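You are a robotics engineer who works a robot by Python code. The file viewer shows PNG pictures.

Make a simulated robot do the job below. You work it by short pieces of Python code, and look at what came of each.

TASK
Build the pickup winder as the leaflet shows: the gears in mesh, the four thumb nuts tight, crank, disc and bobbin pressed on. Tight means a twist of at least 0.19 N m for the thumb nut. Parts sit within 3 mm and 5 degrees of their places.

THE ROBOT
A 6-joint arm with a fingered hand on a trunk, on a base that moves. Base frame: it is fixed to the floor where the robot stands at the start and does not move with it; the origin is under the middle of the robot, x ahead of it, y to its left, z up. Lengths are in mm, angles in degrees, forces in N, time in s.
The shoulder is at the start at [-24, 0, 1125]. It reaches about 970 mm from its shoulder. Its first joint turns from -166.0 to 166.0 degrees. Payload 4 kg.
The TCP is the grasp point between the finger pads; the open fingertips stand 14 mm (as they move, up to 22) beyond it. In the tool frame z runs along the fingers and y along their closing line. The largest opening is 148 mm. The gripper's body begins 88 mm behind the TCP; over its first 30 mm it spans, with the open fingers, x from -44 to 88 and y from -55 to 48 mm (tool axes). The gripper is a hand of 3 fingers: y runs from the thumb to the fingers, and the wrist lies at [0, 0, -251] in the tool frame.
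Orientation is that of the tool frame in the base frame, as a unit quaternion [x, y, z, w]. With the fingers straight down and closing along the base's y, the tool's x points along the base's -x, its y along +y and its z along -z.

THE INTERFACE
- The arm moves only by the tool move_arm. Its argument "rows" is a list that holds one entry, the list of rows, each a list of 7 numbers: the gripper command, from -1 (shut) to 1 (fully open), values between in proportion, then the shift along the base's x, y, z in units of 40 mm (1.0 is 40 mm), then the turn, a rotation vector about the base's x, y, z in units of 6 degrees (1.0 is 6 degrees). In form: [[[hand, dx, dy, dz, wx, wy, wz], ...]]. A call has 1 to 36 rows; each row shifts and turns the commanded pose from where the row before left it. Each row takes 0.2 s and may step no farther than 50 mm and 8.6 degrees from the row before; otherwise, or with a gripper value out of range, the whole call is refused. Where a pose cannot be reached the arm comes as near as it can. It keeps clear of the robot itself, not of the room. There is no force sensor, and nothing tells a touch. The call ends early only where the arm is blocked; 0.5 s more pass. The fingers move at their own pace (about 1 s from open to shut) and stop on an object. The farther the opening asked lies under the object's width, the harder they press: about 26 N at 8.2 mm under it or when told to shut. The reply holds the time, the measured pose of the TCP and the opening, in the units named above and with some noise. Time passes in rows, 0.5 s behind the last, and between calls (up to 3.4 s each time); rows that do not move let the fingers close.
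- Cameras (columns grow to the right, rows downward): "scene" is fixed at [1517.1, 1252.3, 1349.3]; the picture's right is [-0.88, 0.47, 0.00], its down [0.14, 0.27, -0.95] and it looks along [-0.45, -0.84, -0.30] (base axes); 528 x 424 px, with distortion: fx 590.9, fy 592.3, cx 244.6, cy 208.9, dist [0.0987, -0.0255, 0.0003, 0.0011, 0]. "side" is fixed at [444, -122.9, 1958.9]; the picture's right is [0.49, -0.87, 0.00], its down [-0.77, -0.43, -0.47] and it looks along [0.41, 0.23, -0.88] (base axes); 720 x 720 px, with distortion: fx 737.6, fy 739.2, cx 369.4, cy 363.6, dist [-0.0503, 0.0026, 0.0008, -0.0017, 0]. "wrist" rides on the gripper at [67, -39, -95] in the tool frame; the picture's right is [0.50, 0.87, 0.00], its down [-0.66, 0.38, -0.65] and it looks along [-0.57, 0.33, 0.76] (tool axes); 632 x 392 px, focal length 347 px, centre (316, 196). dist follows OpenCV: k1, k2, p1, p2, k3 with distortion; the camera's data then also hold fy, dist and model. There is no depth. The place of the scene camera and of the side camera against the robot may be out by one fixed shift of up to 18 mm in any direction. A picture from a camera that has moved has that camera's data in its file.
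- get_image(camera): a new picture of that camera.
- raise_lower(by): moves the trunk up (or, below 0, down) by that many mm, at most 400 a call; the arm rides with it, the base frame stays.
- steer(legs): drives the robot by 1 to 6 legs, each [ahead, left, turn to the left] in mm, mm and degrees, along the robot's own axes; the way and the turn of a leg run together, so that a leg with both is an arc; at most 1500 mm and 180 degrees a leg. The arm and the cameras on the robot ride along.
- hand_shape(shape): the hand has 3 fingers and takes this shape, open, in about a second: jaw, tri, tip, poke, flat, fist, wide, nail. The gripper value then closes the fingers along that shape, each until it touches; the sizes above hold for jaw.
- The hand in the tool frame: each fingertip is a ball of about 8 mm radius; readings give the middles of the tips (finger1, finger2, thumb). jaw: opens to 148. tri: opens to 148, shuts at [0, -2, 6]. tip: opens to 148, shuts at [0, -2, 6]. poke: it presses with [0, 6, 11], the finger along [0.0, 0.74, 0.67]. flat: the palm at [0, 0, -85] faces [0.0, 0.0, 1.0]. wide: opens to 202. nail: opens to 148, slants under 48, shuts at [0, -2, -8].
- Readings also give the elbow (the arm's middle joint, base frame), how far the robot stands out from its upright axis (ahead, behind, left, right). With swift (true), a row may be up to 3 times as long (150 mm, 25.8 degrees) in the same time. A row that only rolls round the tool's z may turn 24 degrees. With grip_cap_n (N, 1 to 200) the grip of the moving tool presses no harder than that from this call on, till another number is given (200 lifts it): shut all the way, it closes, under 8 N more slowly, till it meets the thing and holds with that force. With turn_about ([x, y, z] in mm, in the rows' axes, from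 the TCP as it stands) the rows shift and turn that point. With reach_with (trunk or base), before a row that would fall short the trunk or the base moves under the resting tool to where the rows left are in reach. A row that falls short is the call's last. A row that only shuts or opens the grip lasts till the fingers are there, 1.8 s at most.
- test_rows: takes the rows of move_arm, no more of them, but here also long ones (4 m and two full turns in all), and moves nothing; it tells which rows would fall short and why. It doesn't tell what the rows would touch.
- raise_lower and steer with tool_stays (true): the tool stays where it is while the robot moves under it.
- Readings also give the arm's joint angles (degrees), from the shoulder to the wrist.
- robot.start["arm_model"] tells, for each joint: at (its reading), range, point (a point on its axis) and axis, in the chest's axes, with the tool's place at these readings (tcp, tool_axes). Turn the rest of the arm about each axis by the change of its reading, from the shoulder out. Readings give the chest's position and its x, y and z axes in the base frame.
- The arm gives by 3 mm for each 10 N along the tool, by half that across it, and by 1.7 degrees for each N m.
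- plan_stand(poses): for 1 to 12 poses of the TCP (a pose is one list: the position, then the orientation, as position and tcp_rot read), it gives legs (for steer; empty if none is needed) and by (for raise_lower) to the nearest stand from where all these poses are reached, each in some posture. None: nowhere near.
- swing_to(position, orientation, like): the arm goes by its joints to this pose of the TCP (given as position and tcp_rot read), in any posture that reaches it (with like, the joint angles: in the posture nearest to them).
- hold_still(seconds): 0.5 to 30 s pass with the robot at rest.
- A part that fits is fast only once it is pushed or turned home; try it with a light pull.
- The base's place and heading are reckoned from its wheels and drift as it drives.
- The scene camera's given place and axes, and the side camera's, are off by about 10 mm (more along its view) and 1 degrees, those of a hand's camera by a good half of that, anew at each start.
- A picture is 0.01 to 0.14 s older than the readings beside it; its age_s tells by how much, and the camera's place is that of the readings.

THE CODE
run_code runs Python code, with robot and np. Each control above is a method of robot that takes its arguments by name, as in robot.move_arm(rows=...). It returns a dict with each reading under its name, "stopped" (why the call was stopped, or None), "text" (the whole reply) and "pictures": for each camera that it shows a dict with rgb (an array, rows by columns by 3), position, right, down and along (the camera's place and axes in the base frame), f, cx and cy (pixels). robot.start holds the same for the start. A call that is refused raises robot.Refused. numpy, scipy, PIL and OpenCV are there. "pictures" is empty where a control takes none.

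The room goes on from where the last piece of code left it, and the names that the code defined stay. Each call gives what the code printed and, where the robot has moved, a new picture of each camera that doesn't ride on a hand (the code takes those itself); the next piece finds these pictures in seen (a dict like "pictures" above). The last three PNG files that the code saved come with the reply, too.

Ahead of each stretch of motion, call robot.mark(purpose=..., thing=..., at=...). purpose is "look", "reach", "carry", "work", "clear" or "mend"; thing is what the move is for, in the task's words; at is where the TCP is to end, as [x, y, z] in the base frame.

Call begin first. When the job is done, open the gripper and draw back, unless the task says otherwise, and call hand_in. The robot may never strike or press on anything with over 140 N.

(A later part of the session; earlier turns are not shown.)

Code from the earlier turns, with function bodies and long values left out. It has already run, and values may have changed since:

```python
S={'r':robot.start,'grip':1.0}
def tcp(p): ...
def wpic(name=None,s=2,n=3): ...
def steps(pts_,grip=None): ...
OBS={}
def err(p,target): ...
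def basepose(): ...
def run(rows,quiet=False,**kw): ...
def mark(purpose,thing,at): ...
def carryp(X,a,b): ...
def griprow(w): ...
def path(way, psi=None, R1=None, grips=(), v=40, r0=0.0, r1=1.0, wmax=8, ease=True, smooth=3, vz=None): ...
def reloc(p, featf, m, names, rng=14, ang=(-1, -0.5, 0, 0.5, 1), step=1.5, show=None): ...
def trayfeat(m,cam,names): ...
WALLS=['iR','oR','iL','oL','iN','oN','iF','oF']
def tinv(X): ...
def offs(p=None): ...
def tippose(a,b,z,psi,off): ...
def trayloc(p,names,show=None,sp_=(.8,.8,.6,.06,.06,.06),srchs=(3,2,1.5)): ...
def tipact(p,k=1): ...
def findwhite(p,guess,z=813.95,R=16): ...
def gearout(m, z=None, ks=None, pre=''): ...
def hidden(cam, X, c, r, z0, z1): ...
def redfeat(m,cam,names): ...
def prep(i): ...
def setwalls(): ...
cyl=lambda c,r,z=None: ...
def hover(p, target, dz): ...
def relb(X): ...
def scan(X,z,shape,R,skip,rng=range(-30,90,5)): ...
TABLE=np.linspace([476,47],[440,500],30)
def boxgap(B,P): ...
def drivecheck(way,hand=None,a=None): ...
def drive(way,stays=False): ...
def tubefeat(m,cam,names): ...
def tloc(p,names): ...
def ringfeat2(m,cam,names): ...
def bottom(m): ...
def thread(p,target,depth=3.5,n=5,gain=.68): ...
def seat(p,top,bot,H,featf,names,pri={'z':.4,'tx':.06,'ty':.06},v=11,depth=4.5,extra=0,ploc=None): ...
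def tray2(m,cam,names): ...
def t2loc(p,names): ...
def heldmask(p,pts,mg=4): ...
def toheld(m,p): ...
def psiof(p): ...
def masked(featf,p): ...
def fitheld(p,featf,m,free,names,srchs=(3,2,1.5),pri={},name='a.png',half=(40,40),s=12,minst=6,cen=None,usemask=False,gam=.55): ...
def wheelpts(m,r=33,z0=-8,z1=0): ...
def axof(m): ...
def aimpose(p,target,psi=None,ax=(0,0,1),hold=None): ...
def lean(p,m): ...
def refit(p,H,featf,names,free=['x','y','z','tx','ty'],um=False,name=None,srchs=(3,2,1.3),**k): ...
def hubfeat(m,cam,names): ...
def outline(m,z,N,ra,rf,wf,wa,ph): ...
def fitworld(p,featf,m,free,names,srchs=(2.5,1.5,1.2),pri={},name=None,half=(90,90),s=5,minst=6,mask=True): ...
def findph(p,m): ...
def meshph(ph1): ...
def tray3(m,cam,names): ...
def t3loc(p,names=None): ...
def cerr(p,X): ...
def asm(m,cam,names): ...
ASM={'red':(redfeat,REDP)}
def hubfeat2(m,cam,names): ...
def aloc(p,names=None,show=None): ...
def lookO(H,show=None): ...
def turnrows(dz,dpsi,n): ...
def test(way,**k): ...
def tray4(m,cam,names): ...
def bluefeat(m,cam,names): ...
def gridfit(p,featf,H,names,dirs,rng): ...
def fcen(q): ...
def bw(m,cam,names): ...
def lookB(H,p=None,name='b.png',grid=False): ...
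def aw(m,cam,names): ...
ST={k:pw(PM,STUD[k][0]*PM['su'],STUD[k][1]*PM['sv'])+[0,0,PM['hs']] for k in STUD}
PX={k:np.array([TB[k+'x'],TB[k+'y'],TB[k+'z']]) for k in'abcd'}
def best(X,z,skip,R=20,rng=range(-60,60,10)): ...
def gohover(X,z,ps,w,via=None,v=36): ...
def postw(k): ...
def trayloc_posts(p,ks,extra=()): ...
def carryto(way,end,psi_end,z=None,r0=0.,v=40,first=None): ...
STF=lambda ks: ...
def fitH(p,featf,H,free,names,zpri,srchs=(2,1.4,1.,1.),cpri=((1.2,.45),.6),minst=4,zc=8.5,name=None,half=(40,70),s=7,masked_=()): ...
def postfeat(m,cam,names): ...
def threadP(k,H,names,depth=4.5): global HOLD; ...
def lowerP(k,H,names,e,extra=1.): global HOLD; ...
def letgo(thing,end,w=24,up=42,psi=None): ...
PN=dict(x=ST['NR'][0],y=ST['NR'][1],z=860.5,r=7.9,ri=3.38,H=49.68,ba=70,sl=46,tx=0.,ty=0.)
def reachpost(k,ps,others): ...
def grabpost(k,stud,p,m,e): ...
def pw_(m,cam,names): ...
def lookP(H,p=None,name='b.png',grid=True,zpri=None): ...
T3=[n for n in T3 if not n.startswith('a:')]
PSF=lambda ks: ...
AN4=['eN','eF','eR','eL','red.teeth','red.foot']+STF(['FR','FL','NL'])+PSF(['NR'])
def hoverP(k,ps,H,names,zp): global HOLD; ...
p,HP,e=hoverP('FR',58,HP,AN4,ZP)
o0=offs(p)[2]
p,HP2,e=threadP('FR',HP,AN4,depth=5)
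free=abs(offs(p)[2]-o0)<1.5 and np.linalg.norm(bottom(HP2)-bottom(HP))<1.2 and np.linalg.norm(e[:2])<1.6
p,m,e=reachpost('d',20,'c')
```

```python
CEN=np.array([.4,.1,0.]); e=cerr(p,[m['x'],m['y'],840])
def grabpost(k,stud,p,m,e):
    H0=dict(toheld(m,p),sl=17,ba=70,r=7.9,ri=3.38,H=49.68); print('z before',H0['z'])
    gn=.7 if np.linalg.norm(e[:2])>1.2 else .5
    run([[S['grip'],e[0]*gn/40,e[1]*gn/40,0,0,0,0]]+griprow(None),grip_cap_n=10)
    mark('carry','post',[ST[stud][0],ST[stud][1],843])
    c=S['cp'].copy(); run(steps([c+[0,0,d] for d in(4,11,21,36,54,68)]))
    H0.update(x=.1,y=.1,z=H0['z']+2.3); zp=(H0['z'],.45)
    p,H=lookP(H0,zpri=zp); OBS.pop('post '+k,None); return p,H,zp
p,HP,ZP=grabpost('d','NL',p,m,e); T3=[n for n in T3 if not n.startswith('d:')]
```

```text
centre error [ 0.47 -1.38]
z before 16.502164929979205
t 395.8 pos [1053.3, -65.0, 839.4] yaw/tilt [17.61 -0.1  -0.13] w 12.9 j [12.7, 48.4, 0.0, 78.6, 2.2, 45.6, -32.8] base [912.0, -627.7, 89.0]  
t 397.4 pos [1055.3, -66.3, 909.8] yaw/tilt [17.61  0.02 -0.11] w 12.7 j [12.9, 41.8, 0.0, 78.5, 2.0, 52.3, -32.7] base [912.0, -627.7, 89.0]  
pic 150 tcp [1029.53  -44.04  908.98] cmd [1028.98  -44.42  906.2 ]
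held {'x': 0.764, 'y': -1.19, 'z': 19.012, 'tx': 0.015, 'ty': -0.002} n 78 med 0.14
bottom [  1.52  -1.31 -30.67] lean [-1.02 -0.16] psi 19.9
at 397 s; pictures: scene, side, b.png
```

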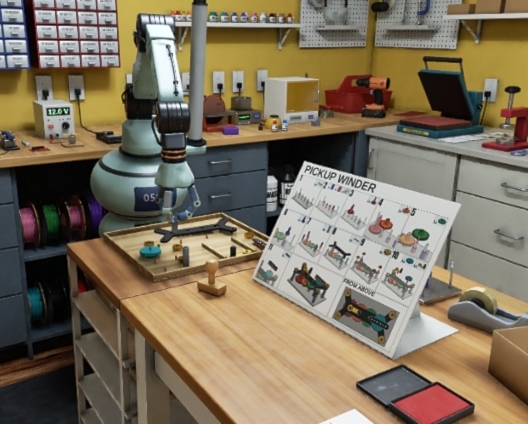

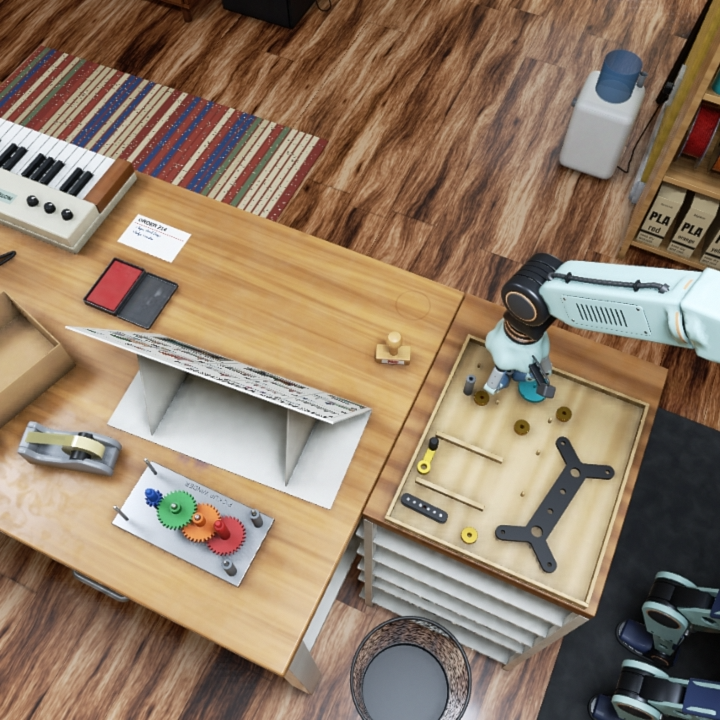

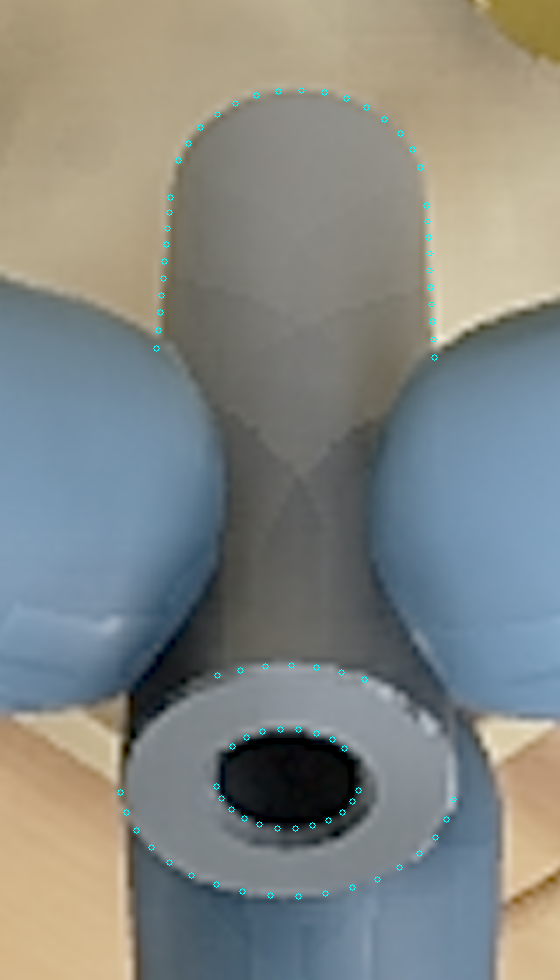

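```python
p=carryto([(338,-567,70),(195,-135,56)],[540,345,940],-8)
p,HP=lookP(HP,p,zpri=ZP); HOLD=bottom(HP)
AN4=['eN','eF','eR','eL','gr.teeth','gr.foot','gr.top','bl.shaft','bl.teeth','or.teeth']+STF(['FL','NL'])+PSF(['NR','FR'])
reloc(p,asm,{},AN4,rng=12,show='a.png'); S['cp']=tcp(p)[0]
```

```text
legs [[-50.0, 574.0, -21.0], [321.0, 324.0, -14.0]] box gaps bin/cart/table [[103, 33, 369], [-61, 92, 54]] round cart 290 | hand-leaflet 153 hand ends [540. 345. 940.] min y -620
t 398.9 pos [938.7, -39.5, 940.4] yaw/tilt [24.71  0.27 -0.17] w 12.8 j [1.6, 40.2, 0.0, 75.4, 0.1, 56.6, -27.4] base [912.0, -627.7, 89.0]  
legs [[-50.0, 574.0, -21.0], [321.0, 324.0, -14.0]] box gaps bin/cart/table [[103, 33, 369], [-61, 92, 54]] round cart 290 | hand-leaflet 153 hand ends [540. 345. 940.] min y -620
t 407.6 pos [589.1, 341.7, 941.5] yaw/tilt [-10.21   0.09  -0.24] w 13.0 j [1.7, 40.2, 0.0, 75.4, 0.2, 56.6, -27.5] base [227.4, -124.2, 54.0]  
base [ 205.28 -134.81   56.26] cp [548.35 344.97 941.5 ] psi cmd [-7.95  0.   -0.  ]
pic 151 tcp [548.28 343.47 940.47] cmd [548.35 344.97 941.5 ]
held {'x': 0.9, 'y': -1.853, 'z': 18.952, 'tx': 0.011, 'ty': 0.009} n 74 med 0.21
bottom [  1.43  -1.42 -30.73] lean [-0.85 -0.58] psi -8.02
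151 n 387 med 0.32 dp [ 0.8  -0.28 -2.05 -0.02 -0.01  0.23]
151 n 379 med 0.31 dp [ 0.05 -0.   -2.06 -0.01  0.01 -0.01]
st [-34.73  19.95   2.49] base [ 198.6  -128.97   56.49] tcp [539.72 350.65 938.4 ] cmd [539.74 352.18 941.5 ]
at 408 s; pictures: scene, side, b.png, a.png
```

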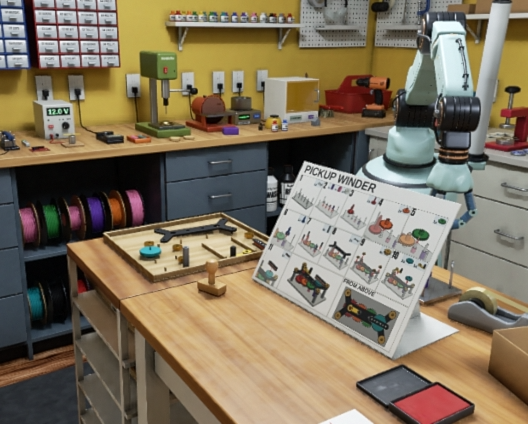

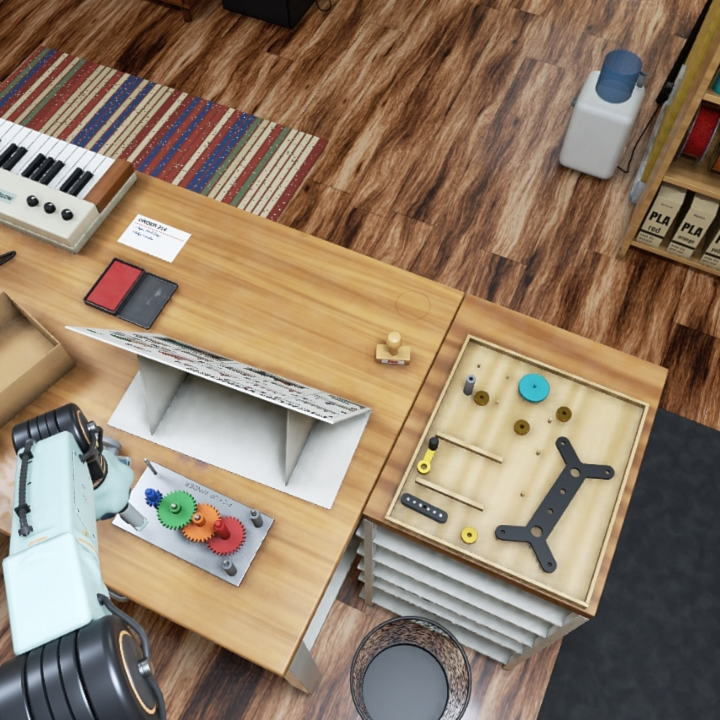

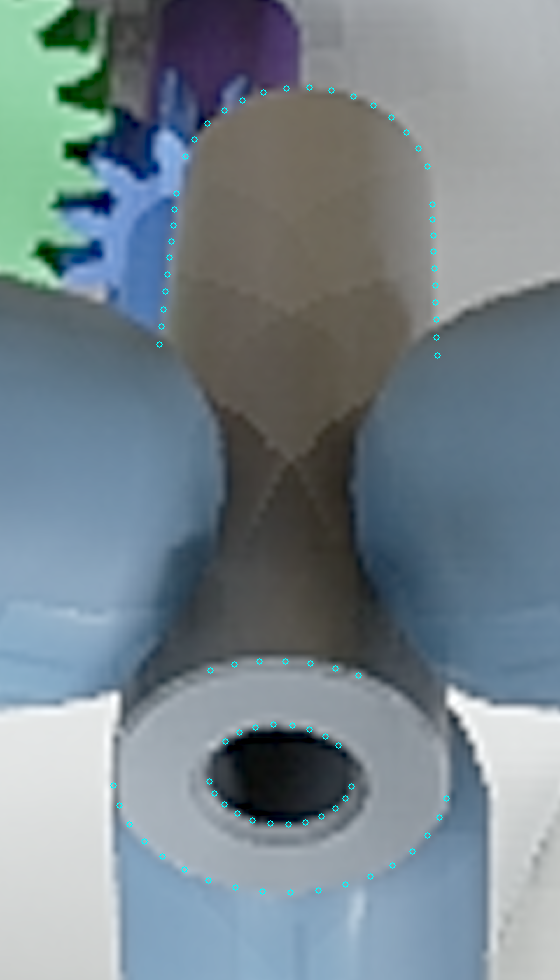

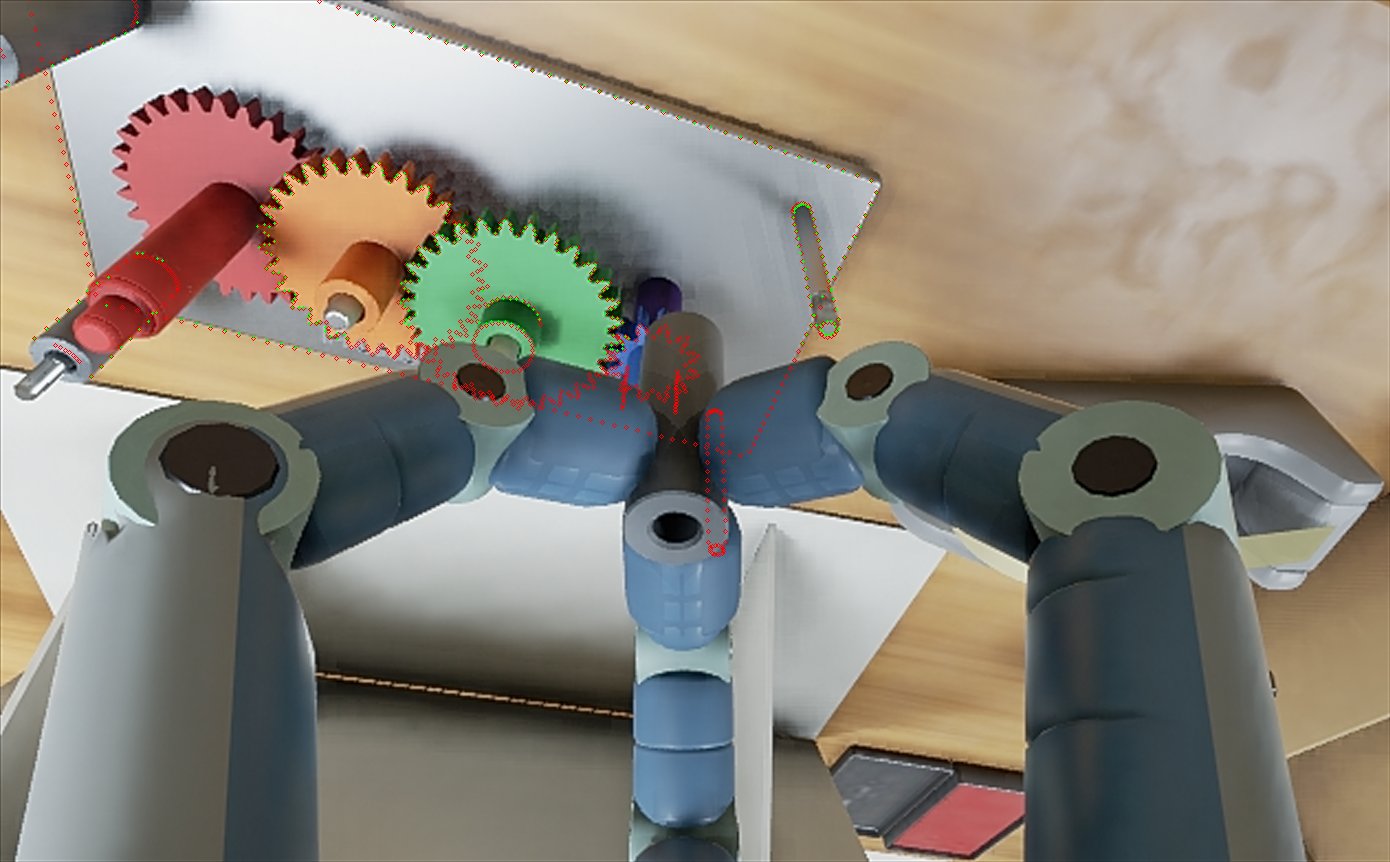

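```python
AN5=['eN','eF','eR','eL','gr.teeth','gr.foot','gr.top','bl.shaft','bl.teeth','or.teeth','red.teeth','a1t','a2t']+STF(['FL','NL'])
p,HP,e=hoverP('NL',-8,HP,AN5,ZP)
```

```text
t 408.6 pos [592.6, 376.6, 912.7] yaw/tilt [-10.21  -0.4    0.73] w 12.9 j [0.1, 48.3, 0.0, 64.2, 0.4, 60.6, -26.0] base [227.3, -124.0, 54.0]  
pic 152 tcp [542.55 387.32 912.46] cmd [542.4  389.1  911.36]
held {'x': 0.908, 'y': -1.799, 'z': 19.018, 'tx': 0.012, 'ty': 0.008} n 76 med 0.12
bottom [  1.5   -1.39 -30.66] lean [-0.08  0.05] psi -7.79
152 n 352 med 0.36 dp [-0.03 -0.4  -1.92 -0.06 -0.02  0.03]
tcp [542.56 386.87 910.55] to go [-0.26  2.24 -3.25]
at 409 s; pictures: scene, side, b.png, a.png
```

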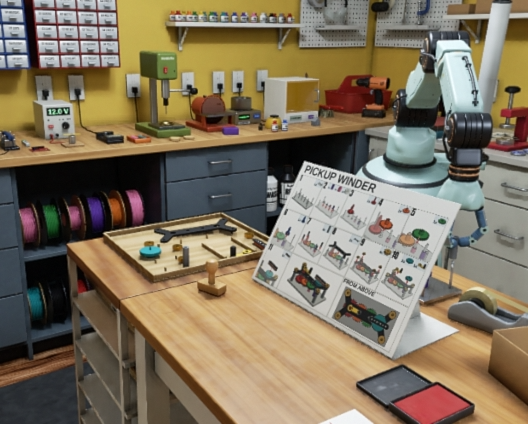

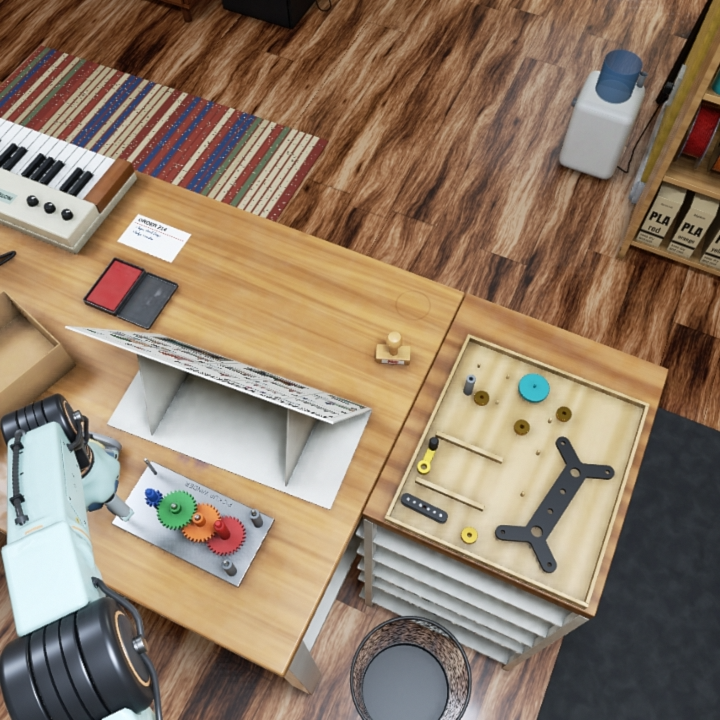

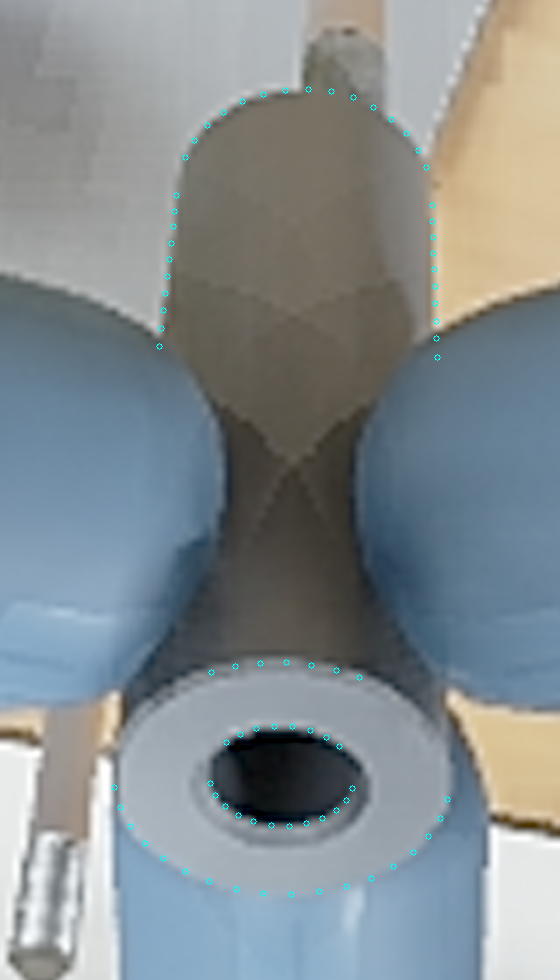

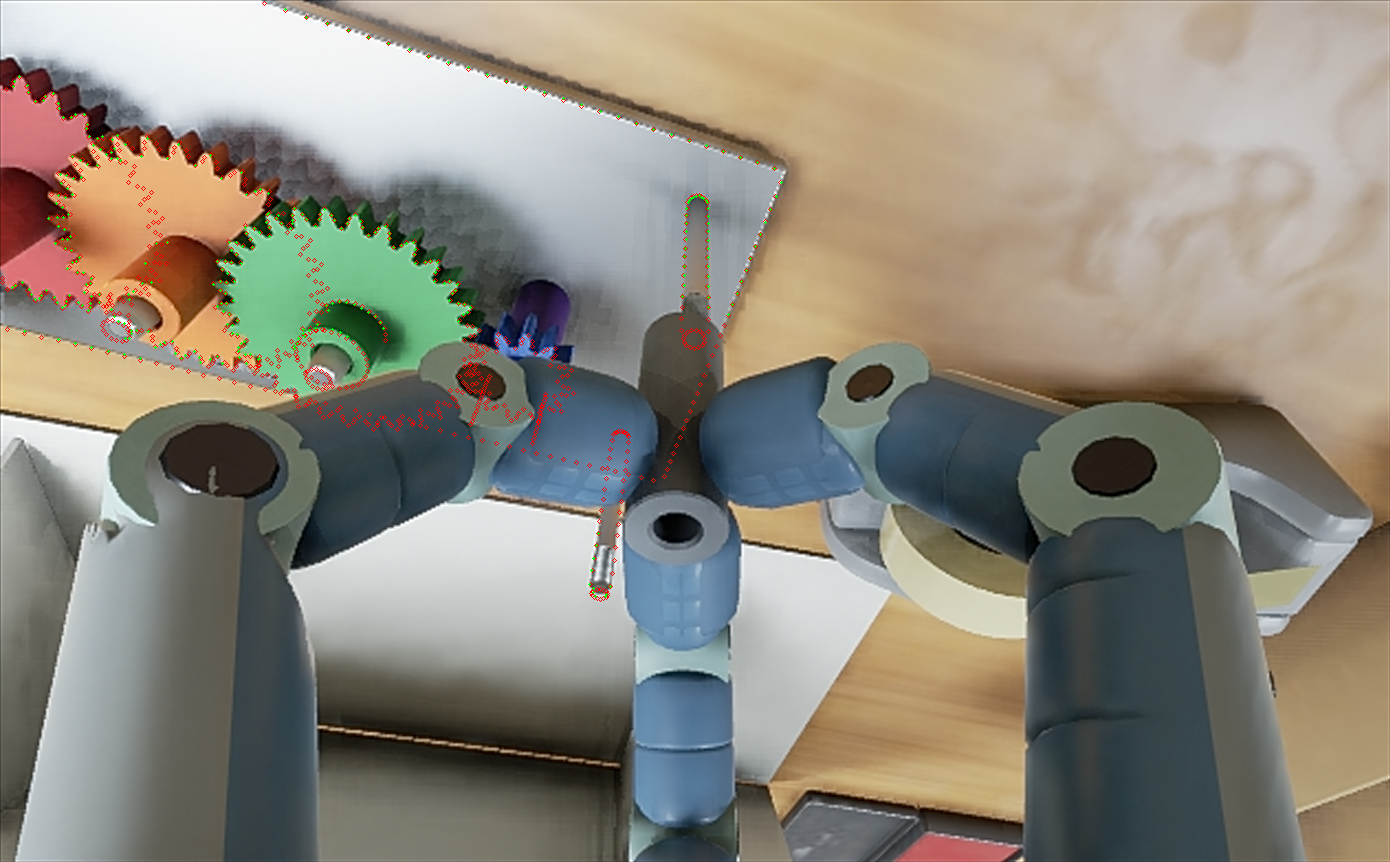

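```python
c=S['cp'].copy(); run(steps([c+[e[0]*.7,e[1]*.8,-.8]]))
p,HP=lookP(HP,zpri=ZP); HOLD=bottom(HP); aloc(p,AN5); e=err(p,ST['NL'])
if np.linalg.norm(e[:2])<1.3:
    o0=offs(p)[2]; p,HP2,e=threadP('NL',HP,AN5,depth=5)
    free=abs(offs(p)[2]-o0)<1.5 and np.linalg.norm(bottom(HP2)-bottom(HP))<1.2 and np.linalg.norm(e[:2])<1.6; print('free',free)
    if free: p,HP3,e=lowerP('NL',HP2,['eN','eL','gr.teeth','gr.foot','gr.top','bl.shaft','or.teeth','red.teeth','a2t']+STF(['FL']),e,extra=.3)
```

```text
t 409.2 pos [594.2, 379.4, 913.7] yaw/tilt [-10.21  -0.29   0.6 ] w 12.9 j [0.0, 48.5, 0.0, 63.8, 0.4, 60.7, -25.9] base [227.3, -124.0, 54.0]  
pic 153 tcp [542.78 389.42 912.7 ] cmd [542.22 390.89 910.56]
held {'x': 0.901, 'y': -1.8, 'z': 19.022, 'tx': 0.012, 'ty': 0.008} n 77 med 0.12
bottom [  1.5   -1.39 -30.66] lean [-0.15 -0.07] psi -7.81
153 n 360 med 0.35 dp [-0.19 -0.61 -1.84 -0.04 -0.02  0.04]
tcp [542.62 388.8  910.86] to go [-0.35  0.24 -3.57]
t 410.6 pos [592.4, 380.7, 906.0] yaw/tilt [-10.21  -0.29   0.6 ] w 13.0 j [-0.1, 49.2, 0.0, 63.7, 0.3, 60.1, -25.7] base [227.3, -124.0, 54.0]  
pic 154 tcp [541.93 390.66 905.3 ] cmd [542.01 391.04 901.99]
held {'x': 0.697, 'y': -1.569, 'z': 19.106, 'tx': 0.034, 'ty': -0.004} n 76 med 0.17
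bottom [  2.38  -1.76 -30.57] lean [-1.34  0.82] psi -7.8
154 n 307 med 0.33 dp [-0.5  -0.32 -1.81 -0.03 -0.01  0.02]
tcp [541.46 390.29 903.49] to go [-0.03 -0.75  3.72]
moved [ 0.88 -0.37  0.08] off [-0.55 -0.75  1.5 ]
free True
t 412.1 pos [594.1, 379.9, 842.9] yaw/tilt [-10.21  -0.29   0.6 ] w 12.9 j [-0.1, 54.8, 0.0, 63.4, 0.4, 54.8, -25.8] base [227.3, -124.0, 54.0]  
pic 155 tcp [542.64 390.7  842.88] cmd [542.01 391.04 839.77]
held {'x': 1.026, 'y': -2.242, 'z': 19.383, 'tx': 0.017, 'ty': 0.009} n 73 med 0.24
bottom [  1.89  -1.8  -30.3 ] lean [-0.45 -0.06] psi -7.81
155 n 94 med 0.32 dp [-0.41  0.15 -1.   -0.03  0.02 -0.03]
tcp [542.22 390.75 841.84] to go [-0.26 -1.25 -0.55]
moved [-0.49 -0.03  0.28] off [ 0.21 -0.29  2.07]
at 412 s; pictures: scene, side, b.png, a.png
```

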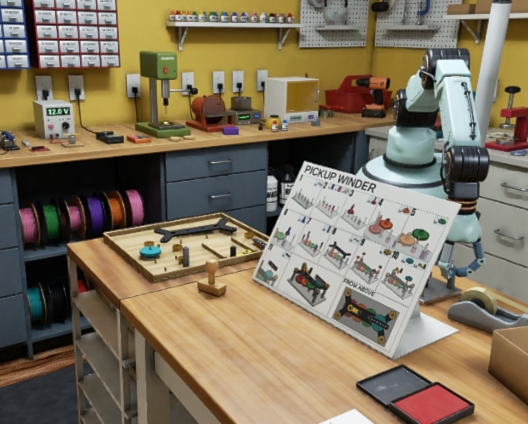

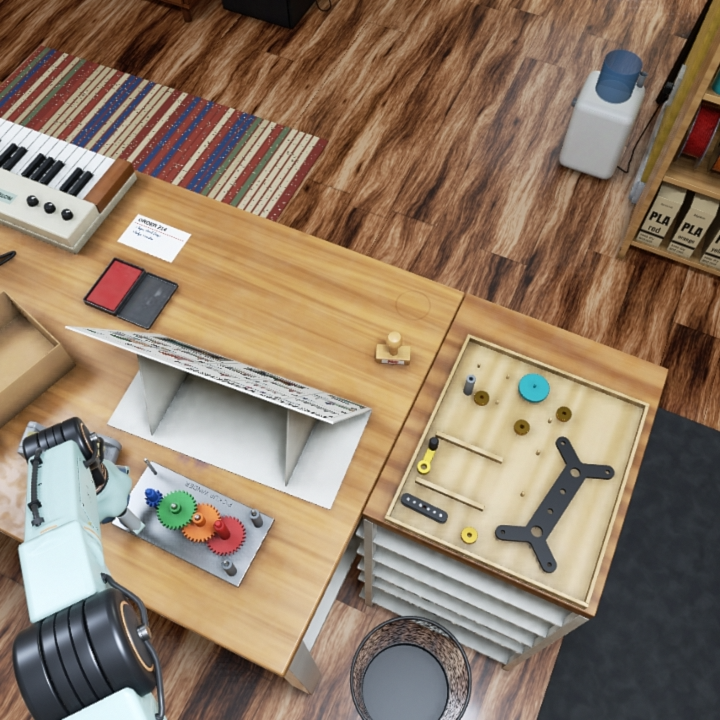

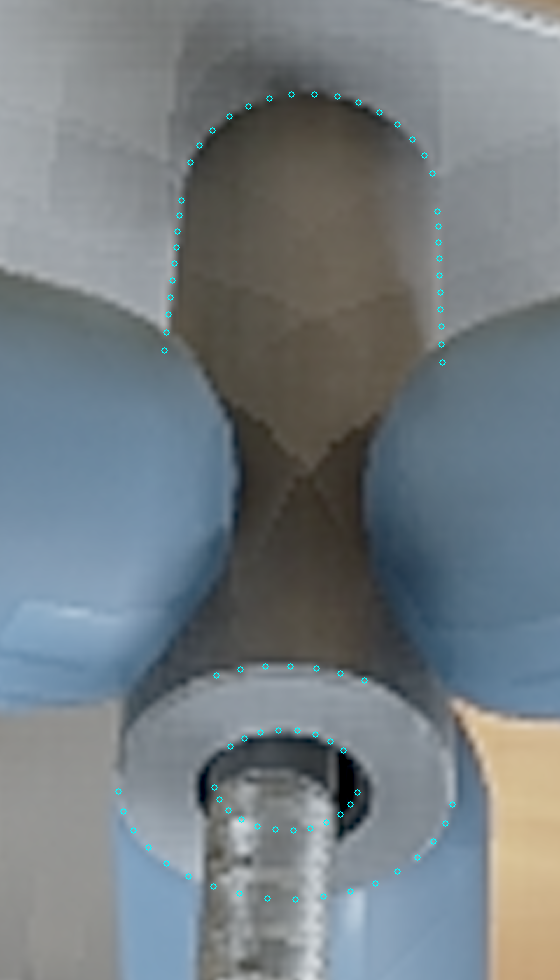

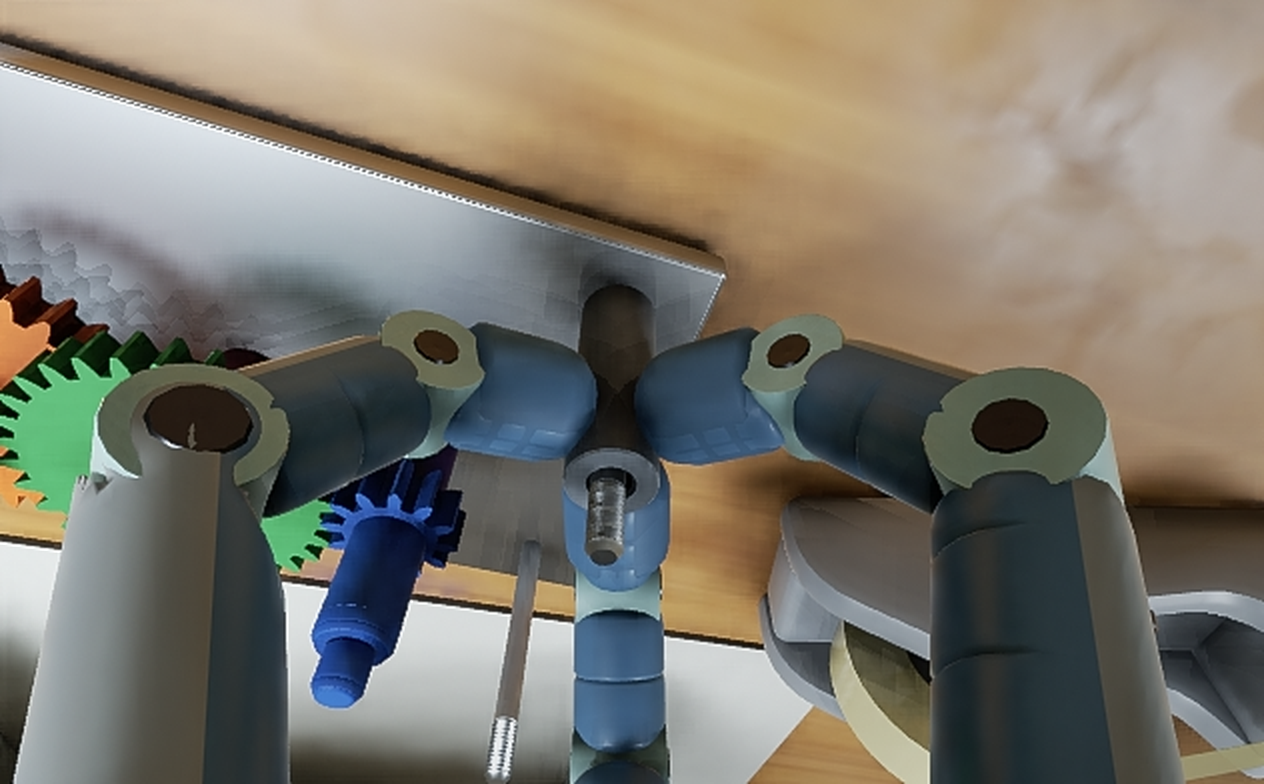

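```python
def letgo(thing,end,w=24,up=42,psi=None,shift=(0,0)):
    mark('clear',thing,end); run(griprow(w)); q=wpic()
    c=S['cp']+[shift[0],shift[1],0]; run(path([c+[0,0,4],c+[0,0,up*.6],c+[0,0,up+8],end],v=26,psi=psi,r0=.55)); return q,wpic('a.png')
p1,p=letgo('post',[560,350,928],w=27,shift=(.7,-2))
OBS['pNL']=[cyl(ST['NL'][:2],8,860.8)]
aloc(p,['eN','eF','eR','eL','gr.teeth','gr.foot','or.teeth','red.teeth'])
m=fitworld(p,postfeat,dict(PN,x=ST['NL'][0],y=ST['NL'][1]),['x','y','z'],['bot','sides','topnear'],name='b.png',half=(60,80),s=6,pri={'z':1}); ASM['pNL']=(postfeat,dict(m,z=860.8))
mark('reach','post',[PX['c'][0],PX['c'][1],838])
drive([(335,-565,70),(930,-611,93)])
p=wpic('a.png')
reloc(p,tray3,{},WALLS+['c:o','c:i','c:s','nut1','nut2','nut4','bNL','bFL'],rng=14,show='a.png'); S['cp']=tcp(p)[0]
```

```text
t 413.2 pos [593.2, 380.2, 842.0] yaw/tilt [-10.21  -0.29   0.6 ] w 27.6 j [-0.1, 54.8, 0.0, 63.5, 0.4, 54.6, -25.8] base [227.3, -124.0, 54.0]  
pic 156 tcp [542.61 391.29 842.06] cmd [542.01 391.04 839.77]
t 414.9 pos [610.9, 338.3, 928.4] yaw/tilt [-10.33  -0.18   0.59] w 27.6 j [3.6, 43.5, 0.0, 70.8, 0.9, 58.7, -29.7] base [227.3, -124.0, 54.0]  
pic 157 tcp [562.17 349.43 929.21] cmd [560. 350. 928.]
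157 n 408 med 0.27 dp [-1.27  0.63 -0.91 -0.14 -0.05  0.07]
fit {'x': 543.15, 'y': 388.41, 'z': 859.38} n 42 med 0.11
legs [[-329.0, -319.0, 14.0], [43.0, -599.0, 23.0]] box gaps bin/cart/table [[-64, 90, 83], [107, 35, 369]] round cart 293 | hand-leaflet 149 hand ends [936. -11. 928.] min y -622
t 423.3 pos [967.4, -41.8, 929.0] yaw/tilt [24.49 -0.66  0.33] w 27.6 j [3.5, 43.6, 0.0, 70.7, 0.9, 58.7, -29.6] base [916.3, -641.5, 88.7]  
base [ 909.29 -615.9    91.19] cp [934.32 -14.55 929.  ] psi cmd [26.97 -0.95  0.37]
pic 158 tcp [932.77 -14.97 928.71] cmd [934.32 -14.55 929.  ]
158 n 147 med 0.11 dp [-1.49 -0.38  0.7   0.01 -0.04  0.14]
158 n 145 med 0.11 dp [ 0.04 -0.01  0.7   0.01 -0.04  0.  ]
st [-33.93  18.82   2.63] base [ 911.64 -616.67   91.33] tcp [933.75 -15.68 929.46] cmd [935.21 -15.26 929.  ]
at 423 s; pictures: scene, side, b.png, a.png
```

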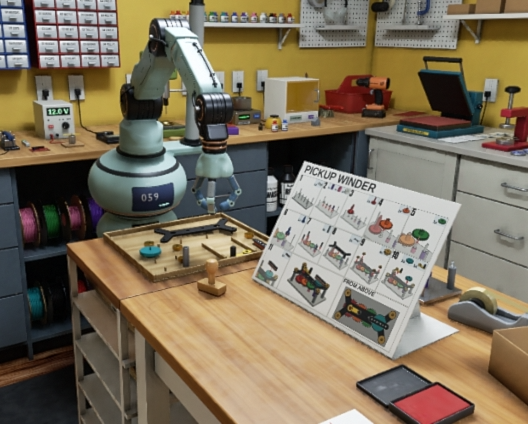

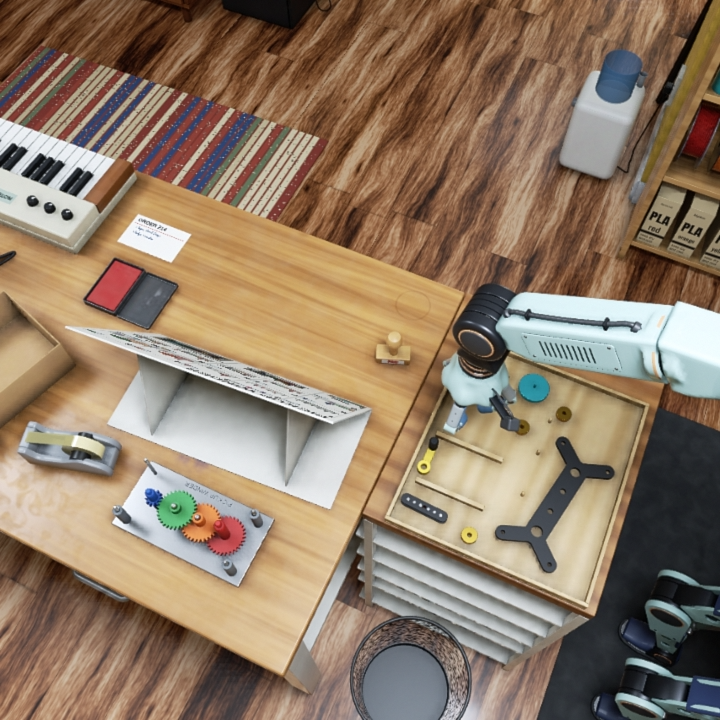

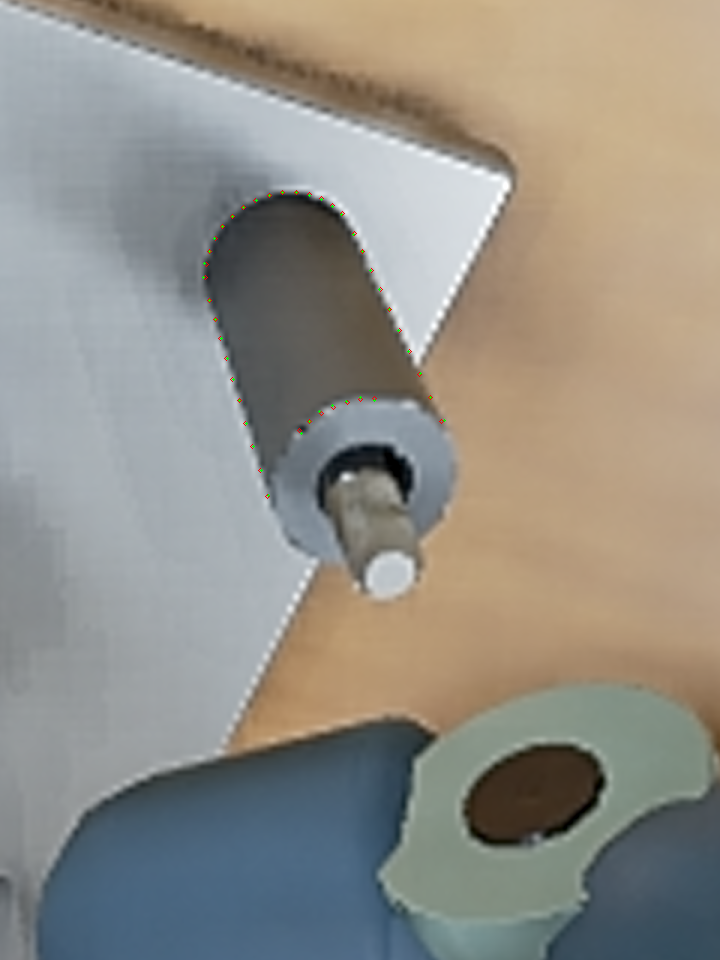

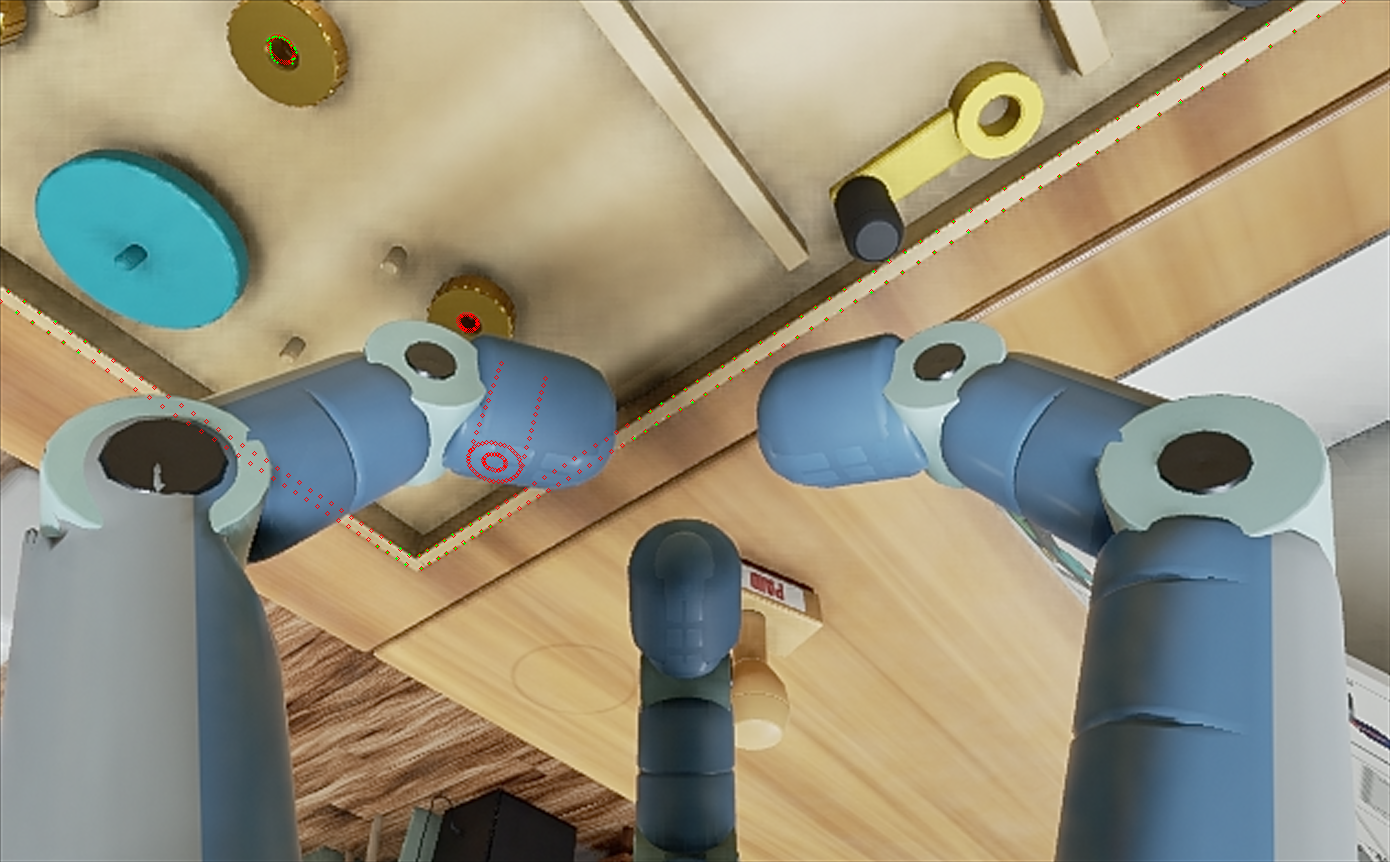

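```python
p,m,e=reachpost('c',42,'')
```

```text
t 424.7 pos [1054.7, -20.5, 862.7] yaw/tilt [39.37  0.25 -0.03] w 25.3 j [11.1, 54.4, 0.0, 60.9, 1.6, 57.1, -52.4] base [916.1, -641.6, 88.7]  
pic 159 tcp [1022.4     8.45  862.7 ] cmd [1023.18   10.77  863.  ]
159 n 150 med 0.20 dp [ 1.1   1.04 -0.55  0.01  0.02 -0.01]
tcp [1023.43    9.54  862.15] off [ 0.24 -1.23 -0.85]
fit {'x': 1023.39, 'y': 11.19} n 81 med 0.18
centre error [-0.27  1.31]
t 425.9 pos [1054.6, -19.0, 837.8] yaw/tilt [39.26  0.18 -0.18] w 25.3 j [10.9, 56.9, 0.0, 60.1, 1.6, 55.3, -52.2] base [916.1, -641.6, 88.7]  
pic 160 tcp [1021.45    9.96  838.15] cmd [1022.98   11.75  838.42]
160 n 96 med 0.27 dp [ 1.02  0.89 -0.03  0.01  0.03  0.01]
tcp [1022.37   10.91  838.12] off [-0.61 -0.84 -0.3 ]
fit {'x': 1023.39, 'y': 11.07} n 45 med 0.24
centre error [ 0.79 -0.18]
at 426 s; pictures: scene, side, a.png
```

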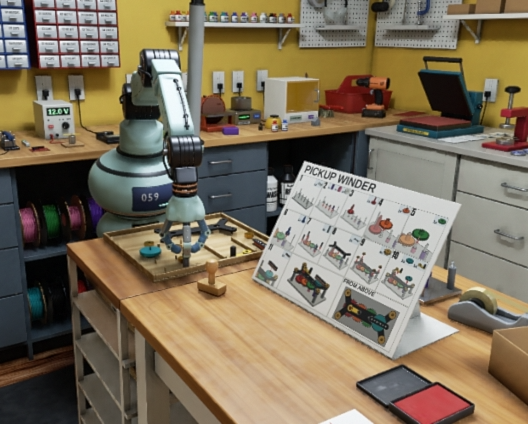

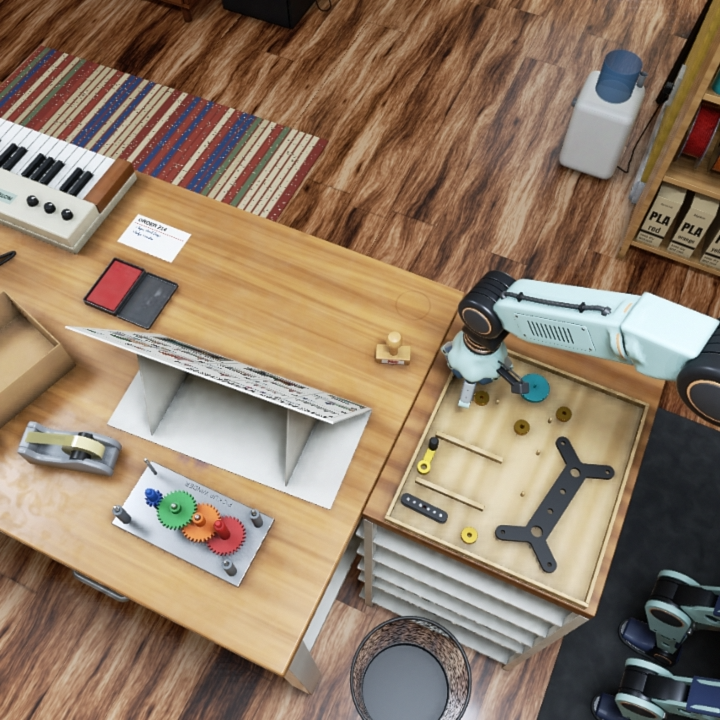

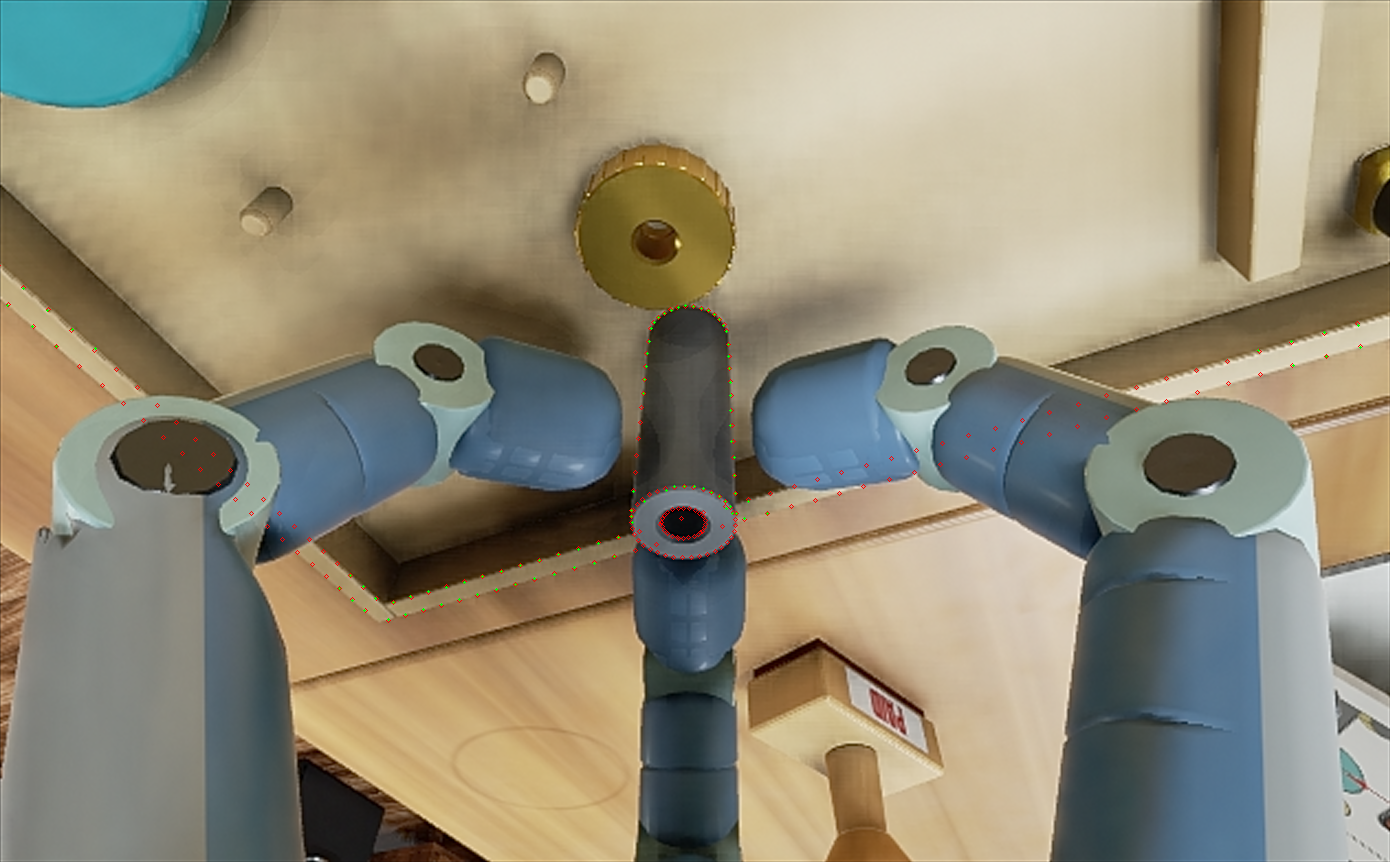

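```python
p,HP,ZP=grabpost('c','FL',p,m,e); T3=[n for n in T3 if not n.startswith('c:')]
print(TABLE[[0,len(TABLE)//4,len(TABLE)//2,-1]], len(TABLE))
for bb in [(200,-115,54),(205,-100,54),(190,-90,52)]:
    print(bb,np.hypot(ST['FL'][0]-bb[0],ST['FL'][1]-bb[1]),np.linalg.norm(TABLE-np.array(bb[:2]),axis=1).min(),np.hypot(617-bb[0],-125-bb[1]))
way=[(338,-567,70),(195,-100,53)]; b=basepose(); hand=carryp(np.array([575,350,940.]),np.array(way[-1],float),b); print(hand); drivecheck(way,hand=hand)
```

```text
z before 17.139920946652328
t 427.1 pos [1056.7, -19.4, 837.9] yaw/tilt [39.26  0.18 -0.18] w 13.1 j [11.0, 56.8, 0.0, 60.2, 1.6, 55.3, -52.3] base [916.1, -641.6, 88.7]  
t 428.7 pos [1055.2, -20.6, 905.4] yaw/tilt [39.26  0.18 -0.18] w 12.8 j [11.1, 51.0, 0.0, 60.1, 1.5, 61.1, -52.2] base [916.1, -641.6, 88.7]  
pic 161 tcp [1021.85    9.8   906.34] cmd [1023.37   11.66  906.42]
held {'x': 0.907, 'y': -0.857, 'z': 19.552, 'tx': -0.006, 'ty': 0.006} n 77 med 0.12
bottom [  0.63  -0.55 -30.13] lean [ 0.3  -0.37] psi 41.92
[[476.    47.  ]
 [467.31 156.34]
 [457.38 281.31]
 [440.   500.  ]] 30
(200, -115, 54) 665.4124295726782 320.0312484742701 417.1198868430993
(205, -100, 54) 650.741520273844 308.3018001893599 412.7577982303908
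(190, -90, 52) 653.1518986218233 317.11985116040904 428.43202494678195
[930.49 -28.11 940.  ]
legs [[-44.0, 577.0, -21.0], [343.0, 350.0, -17.0]] box gaps bin/cart/table [[107, 38, 369], [-63, 91, 33]] round cart 295 | hand-leaflet 154 hand ends [575. 350. 940.] min y -624
at 429 s; pictures: scene, side, b.png
```

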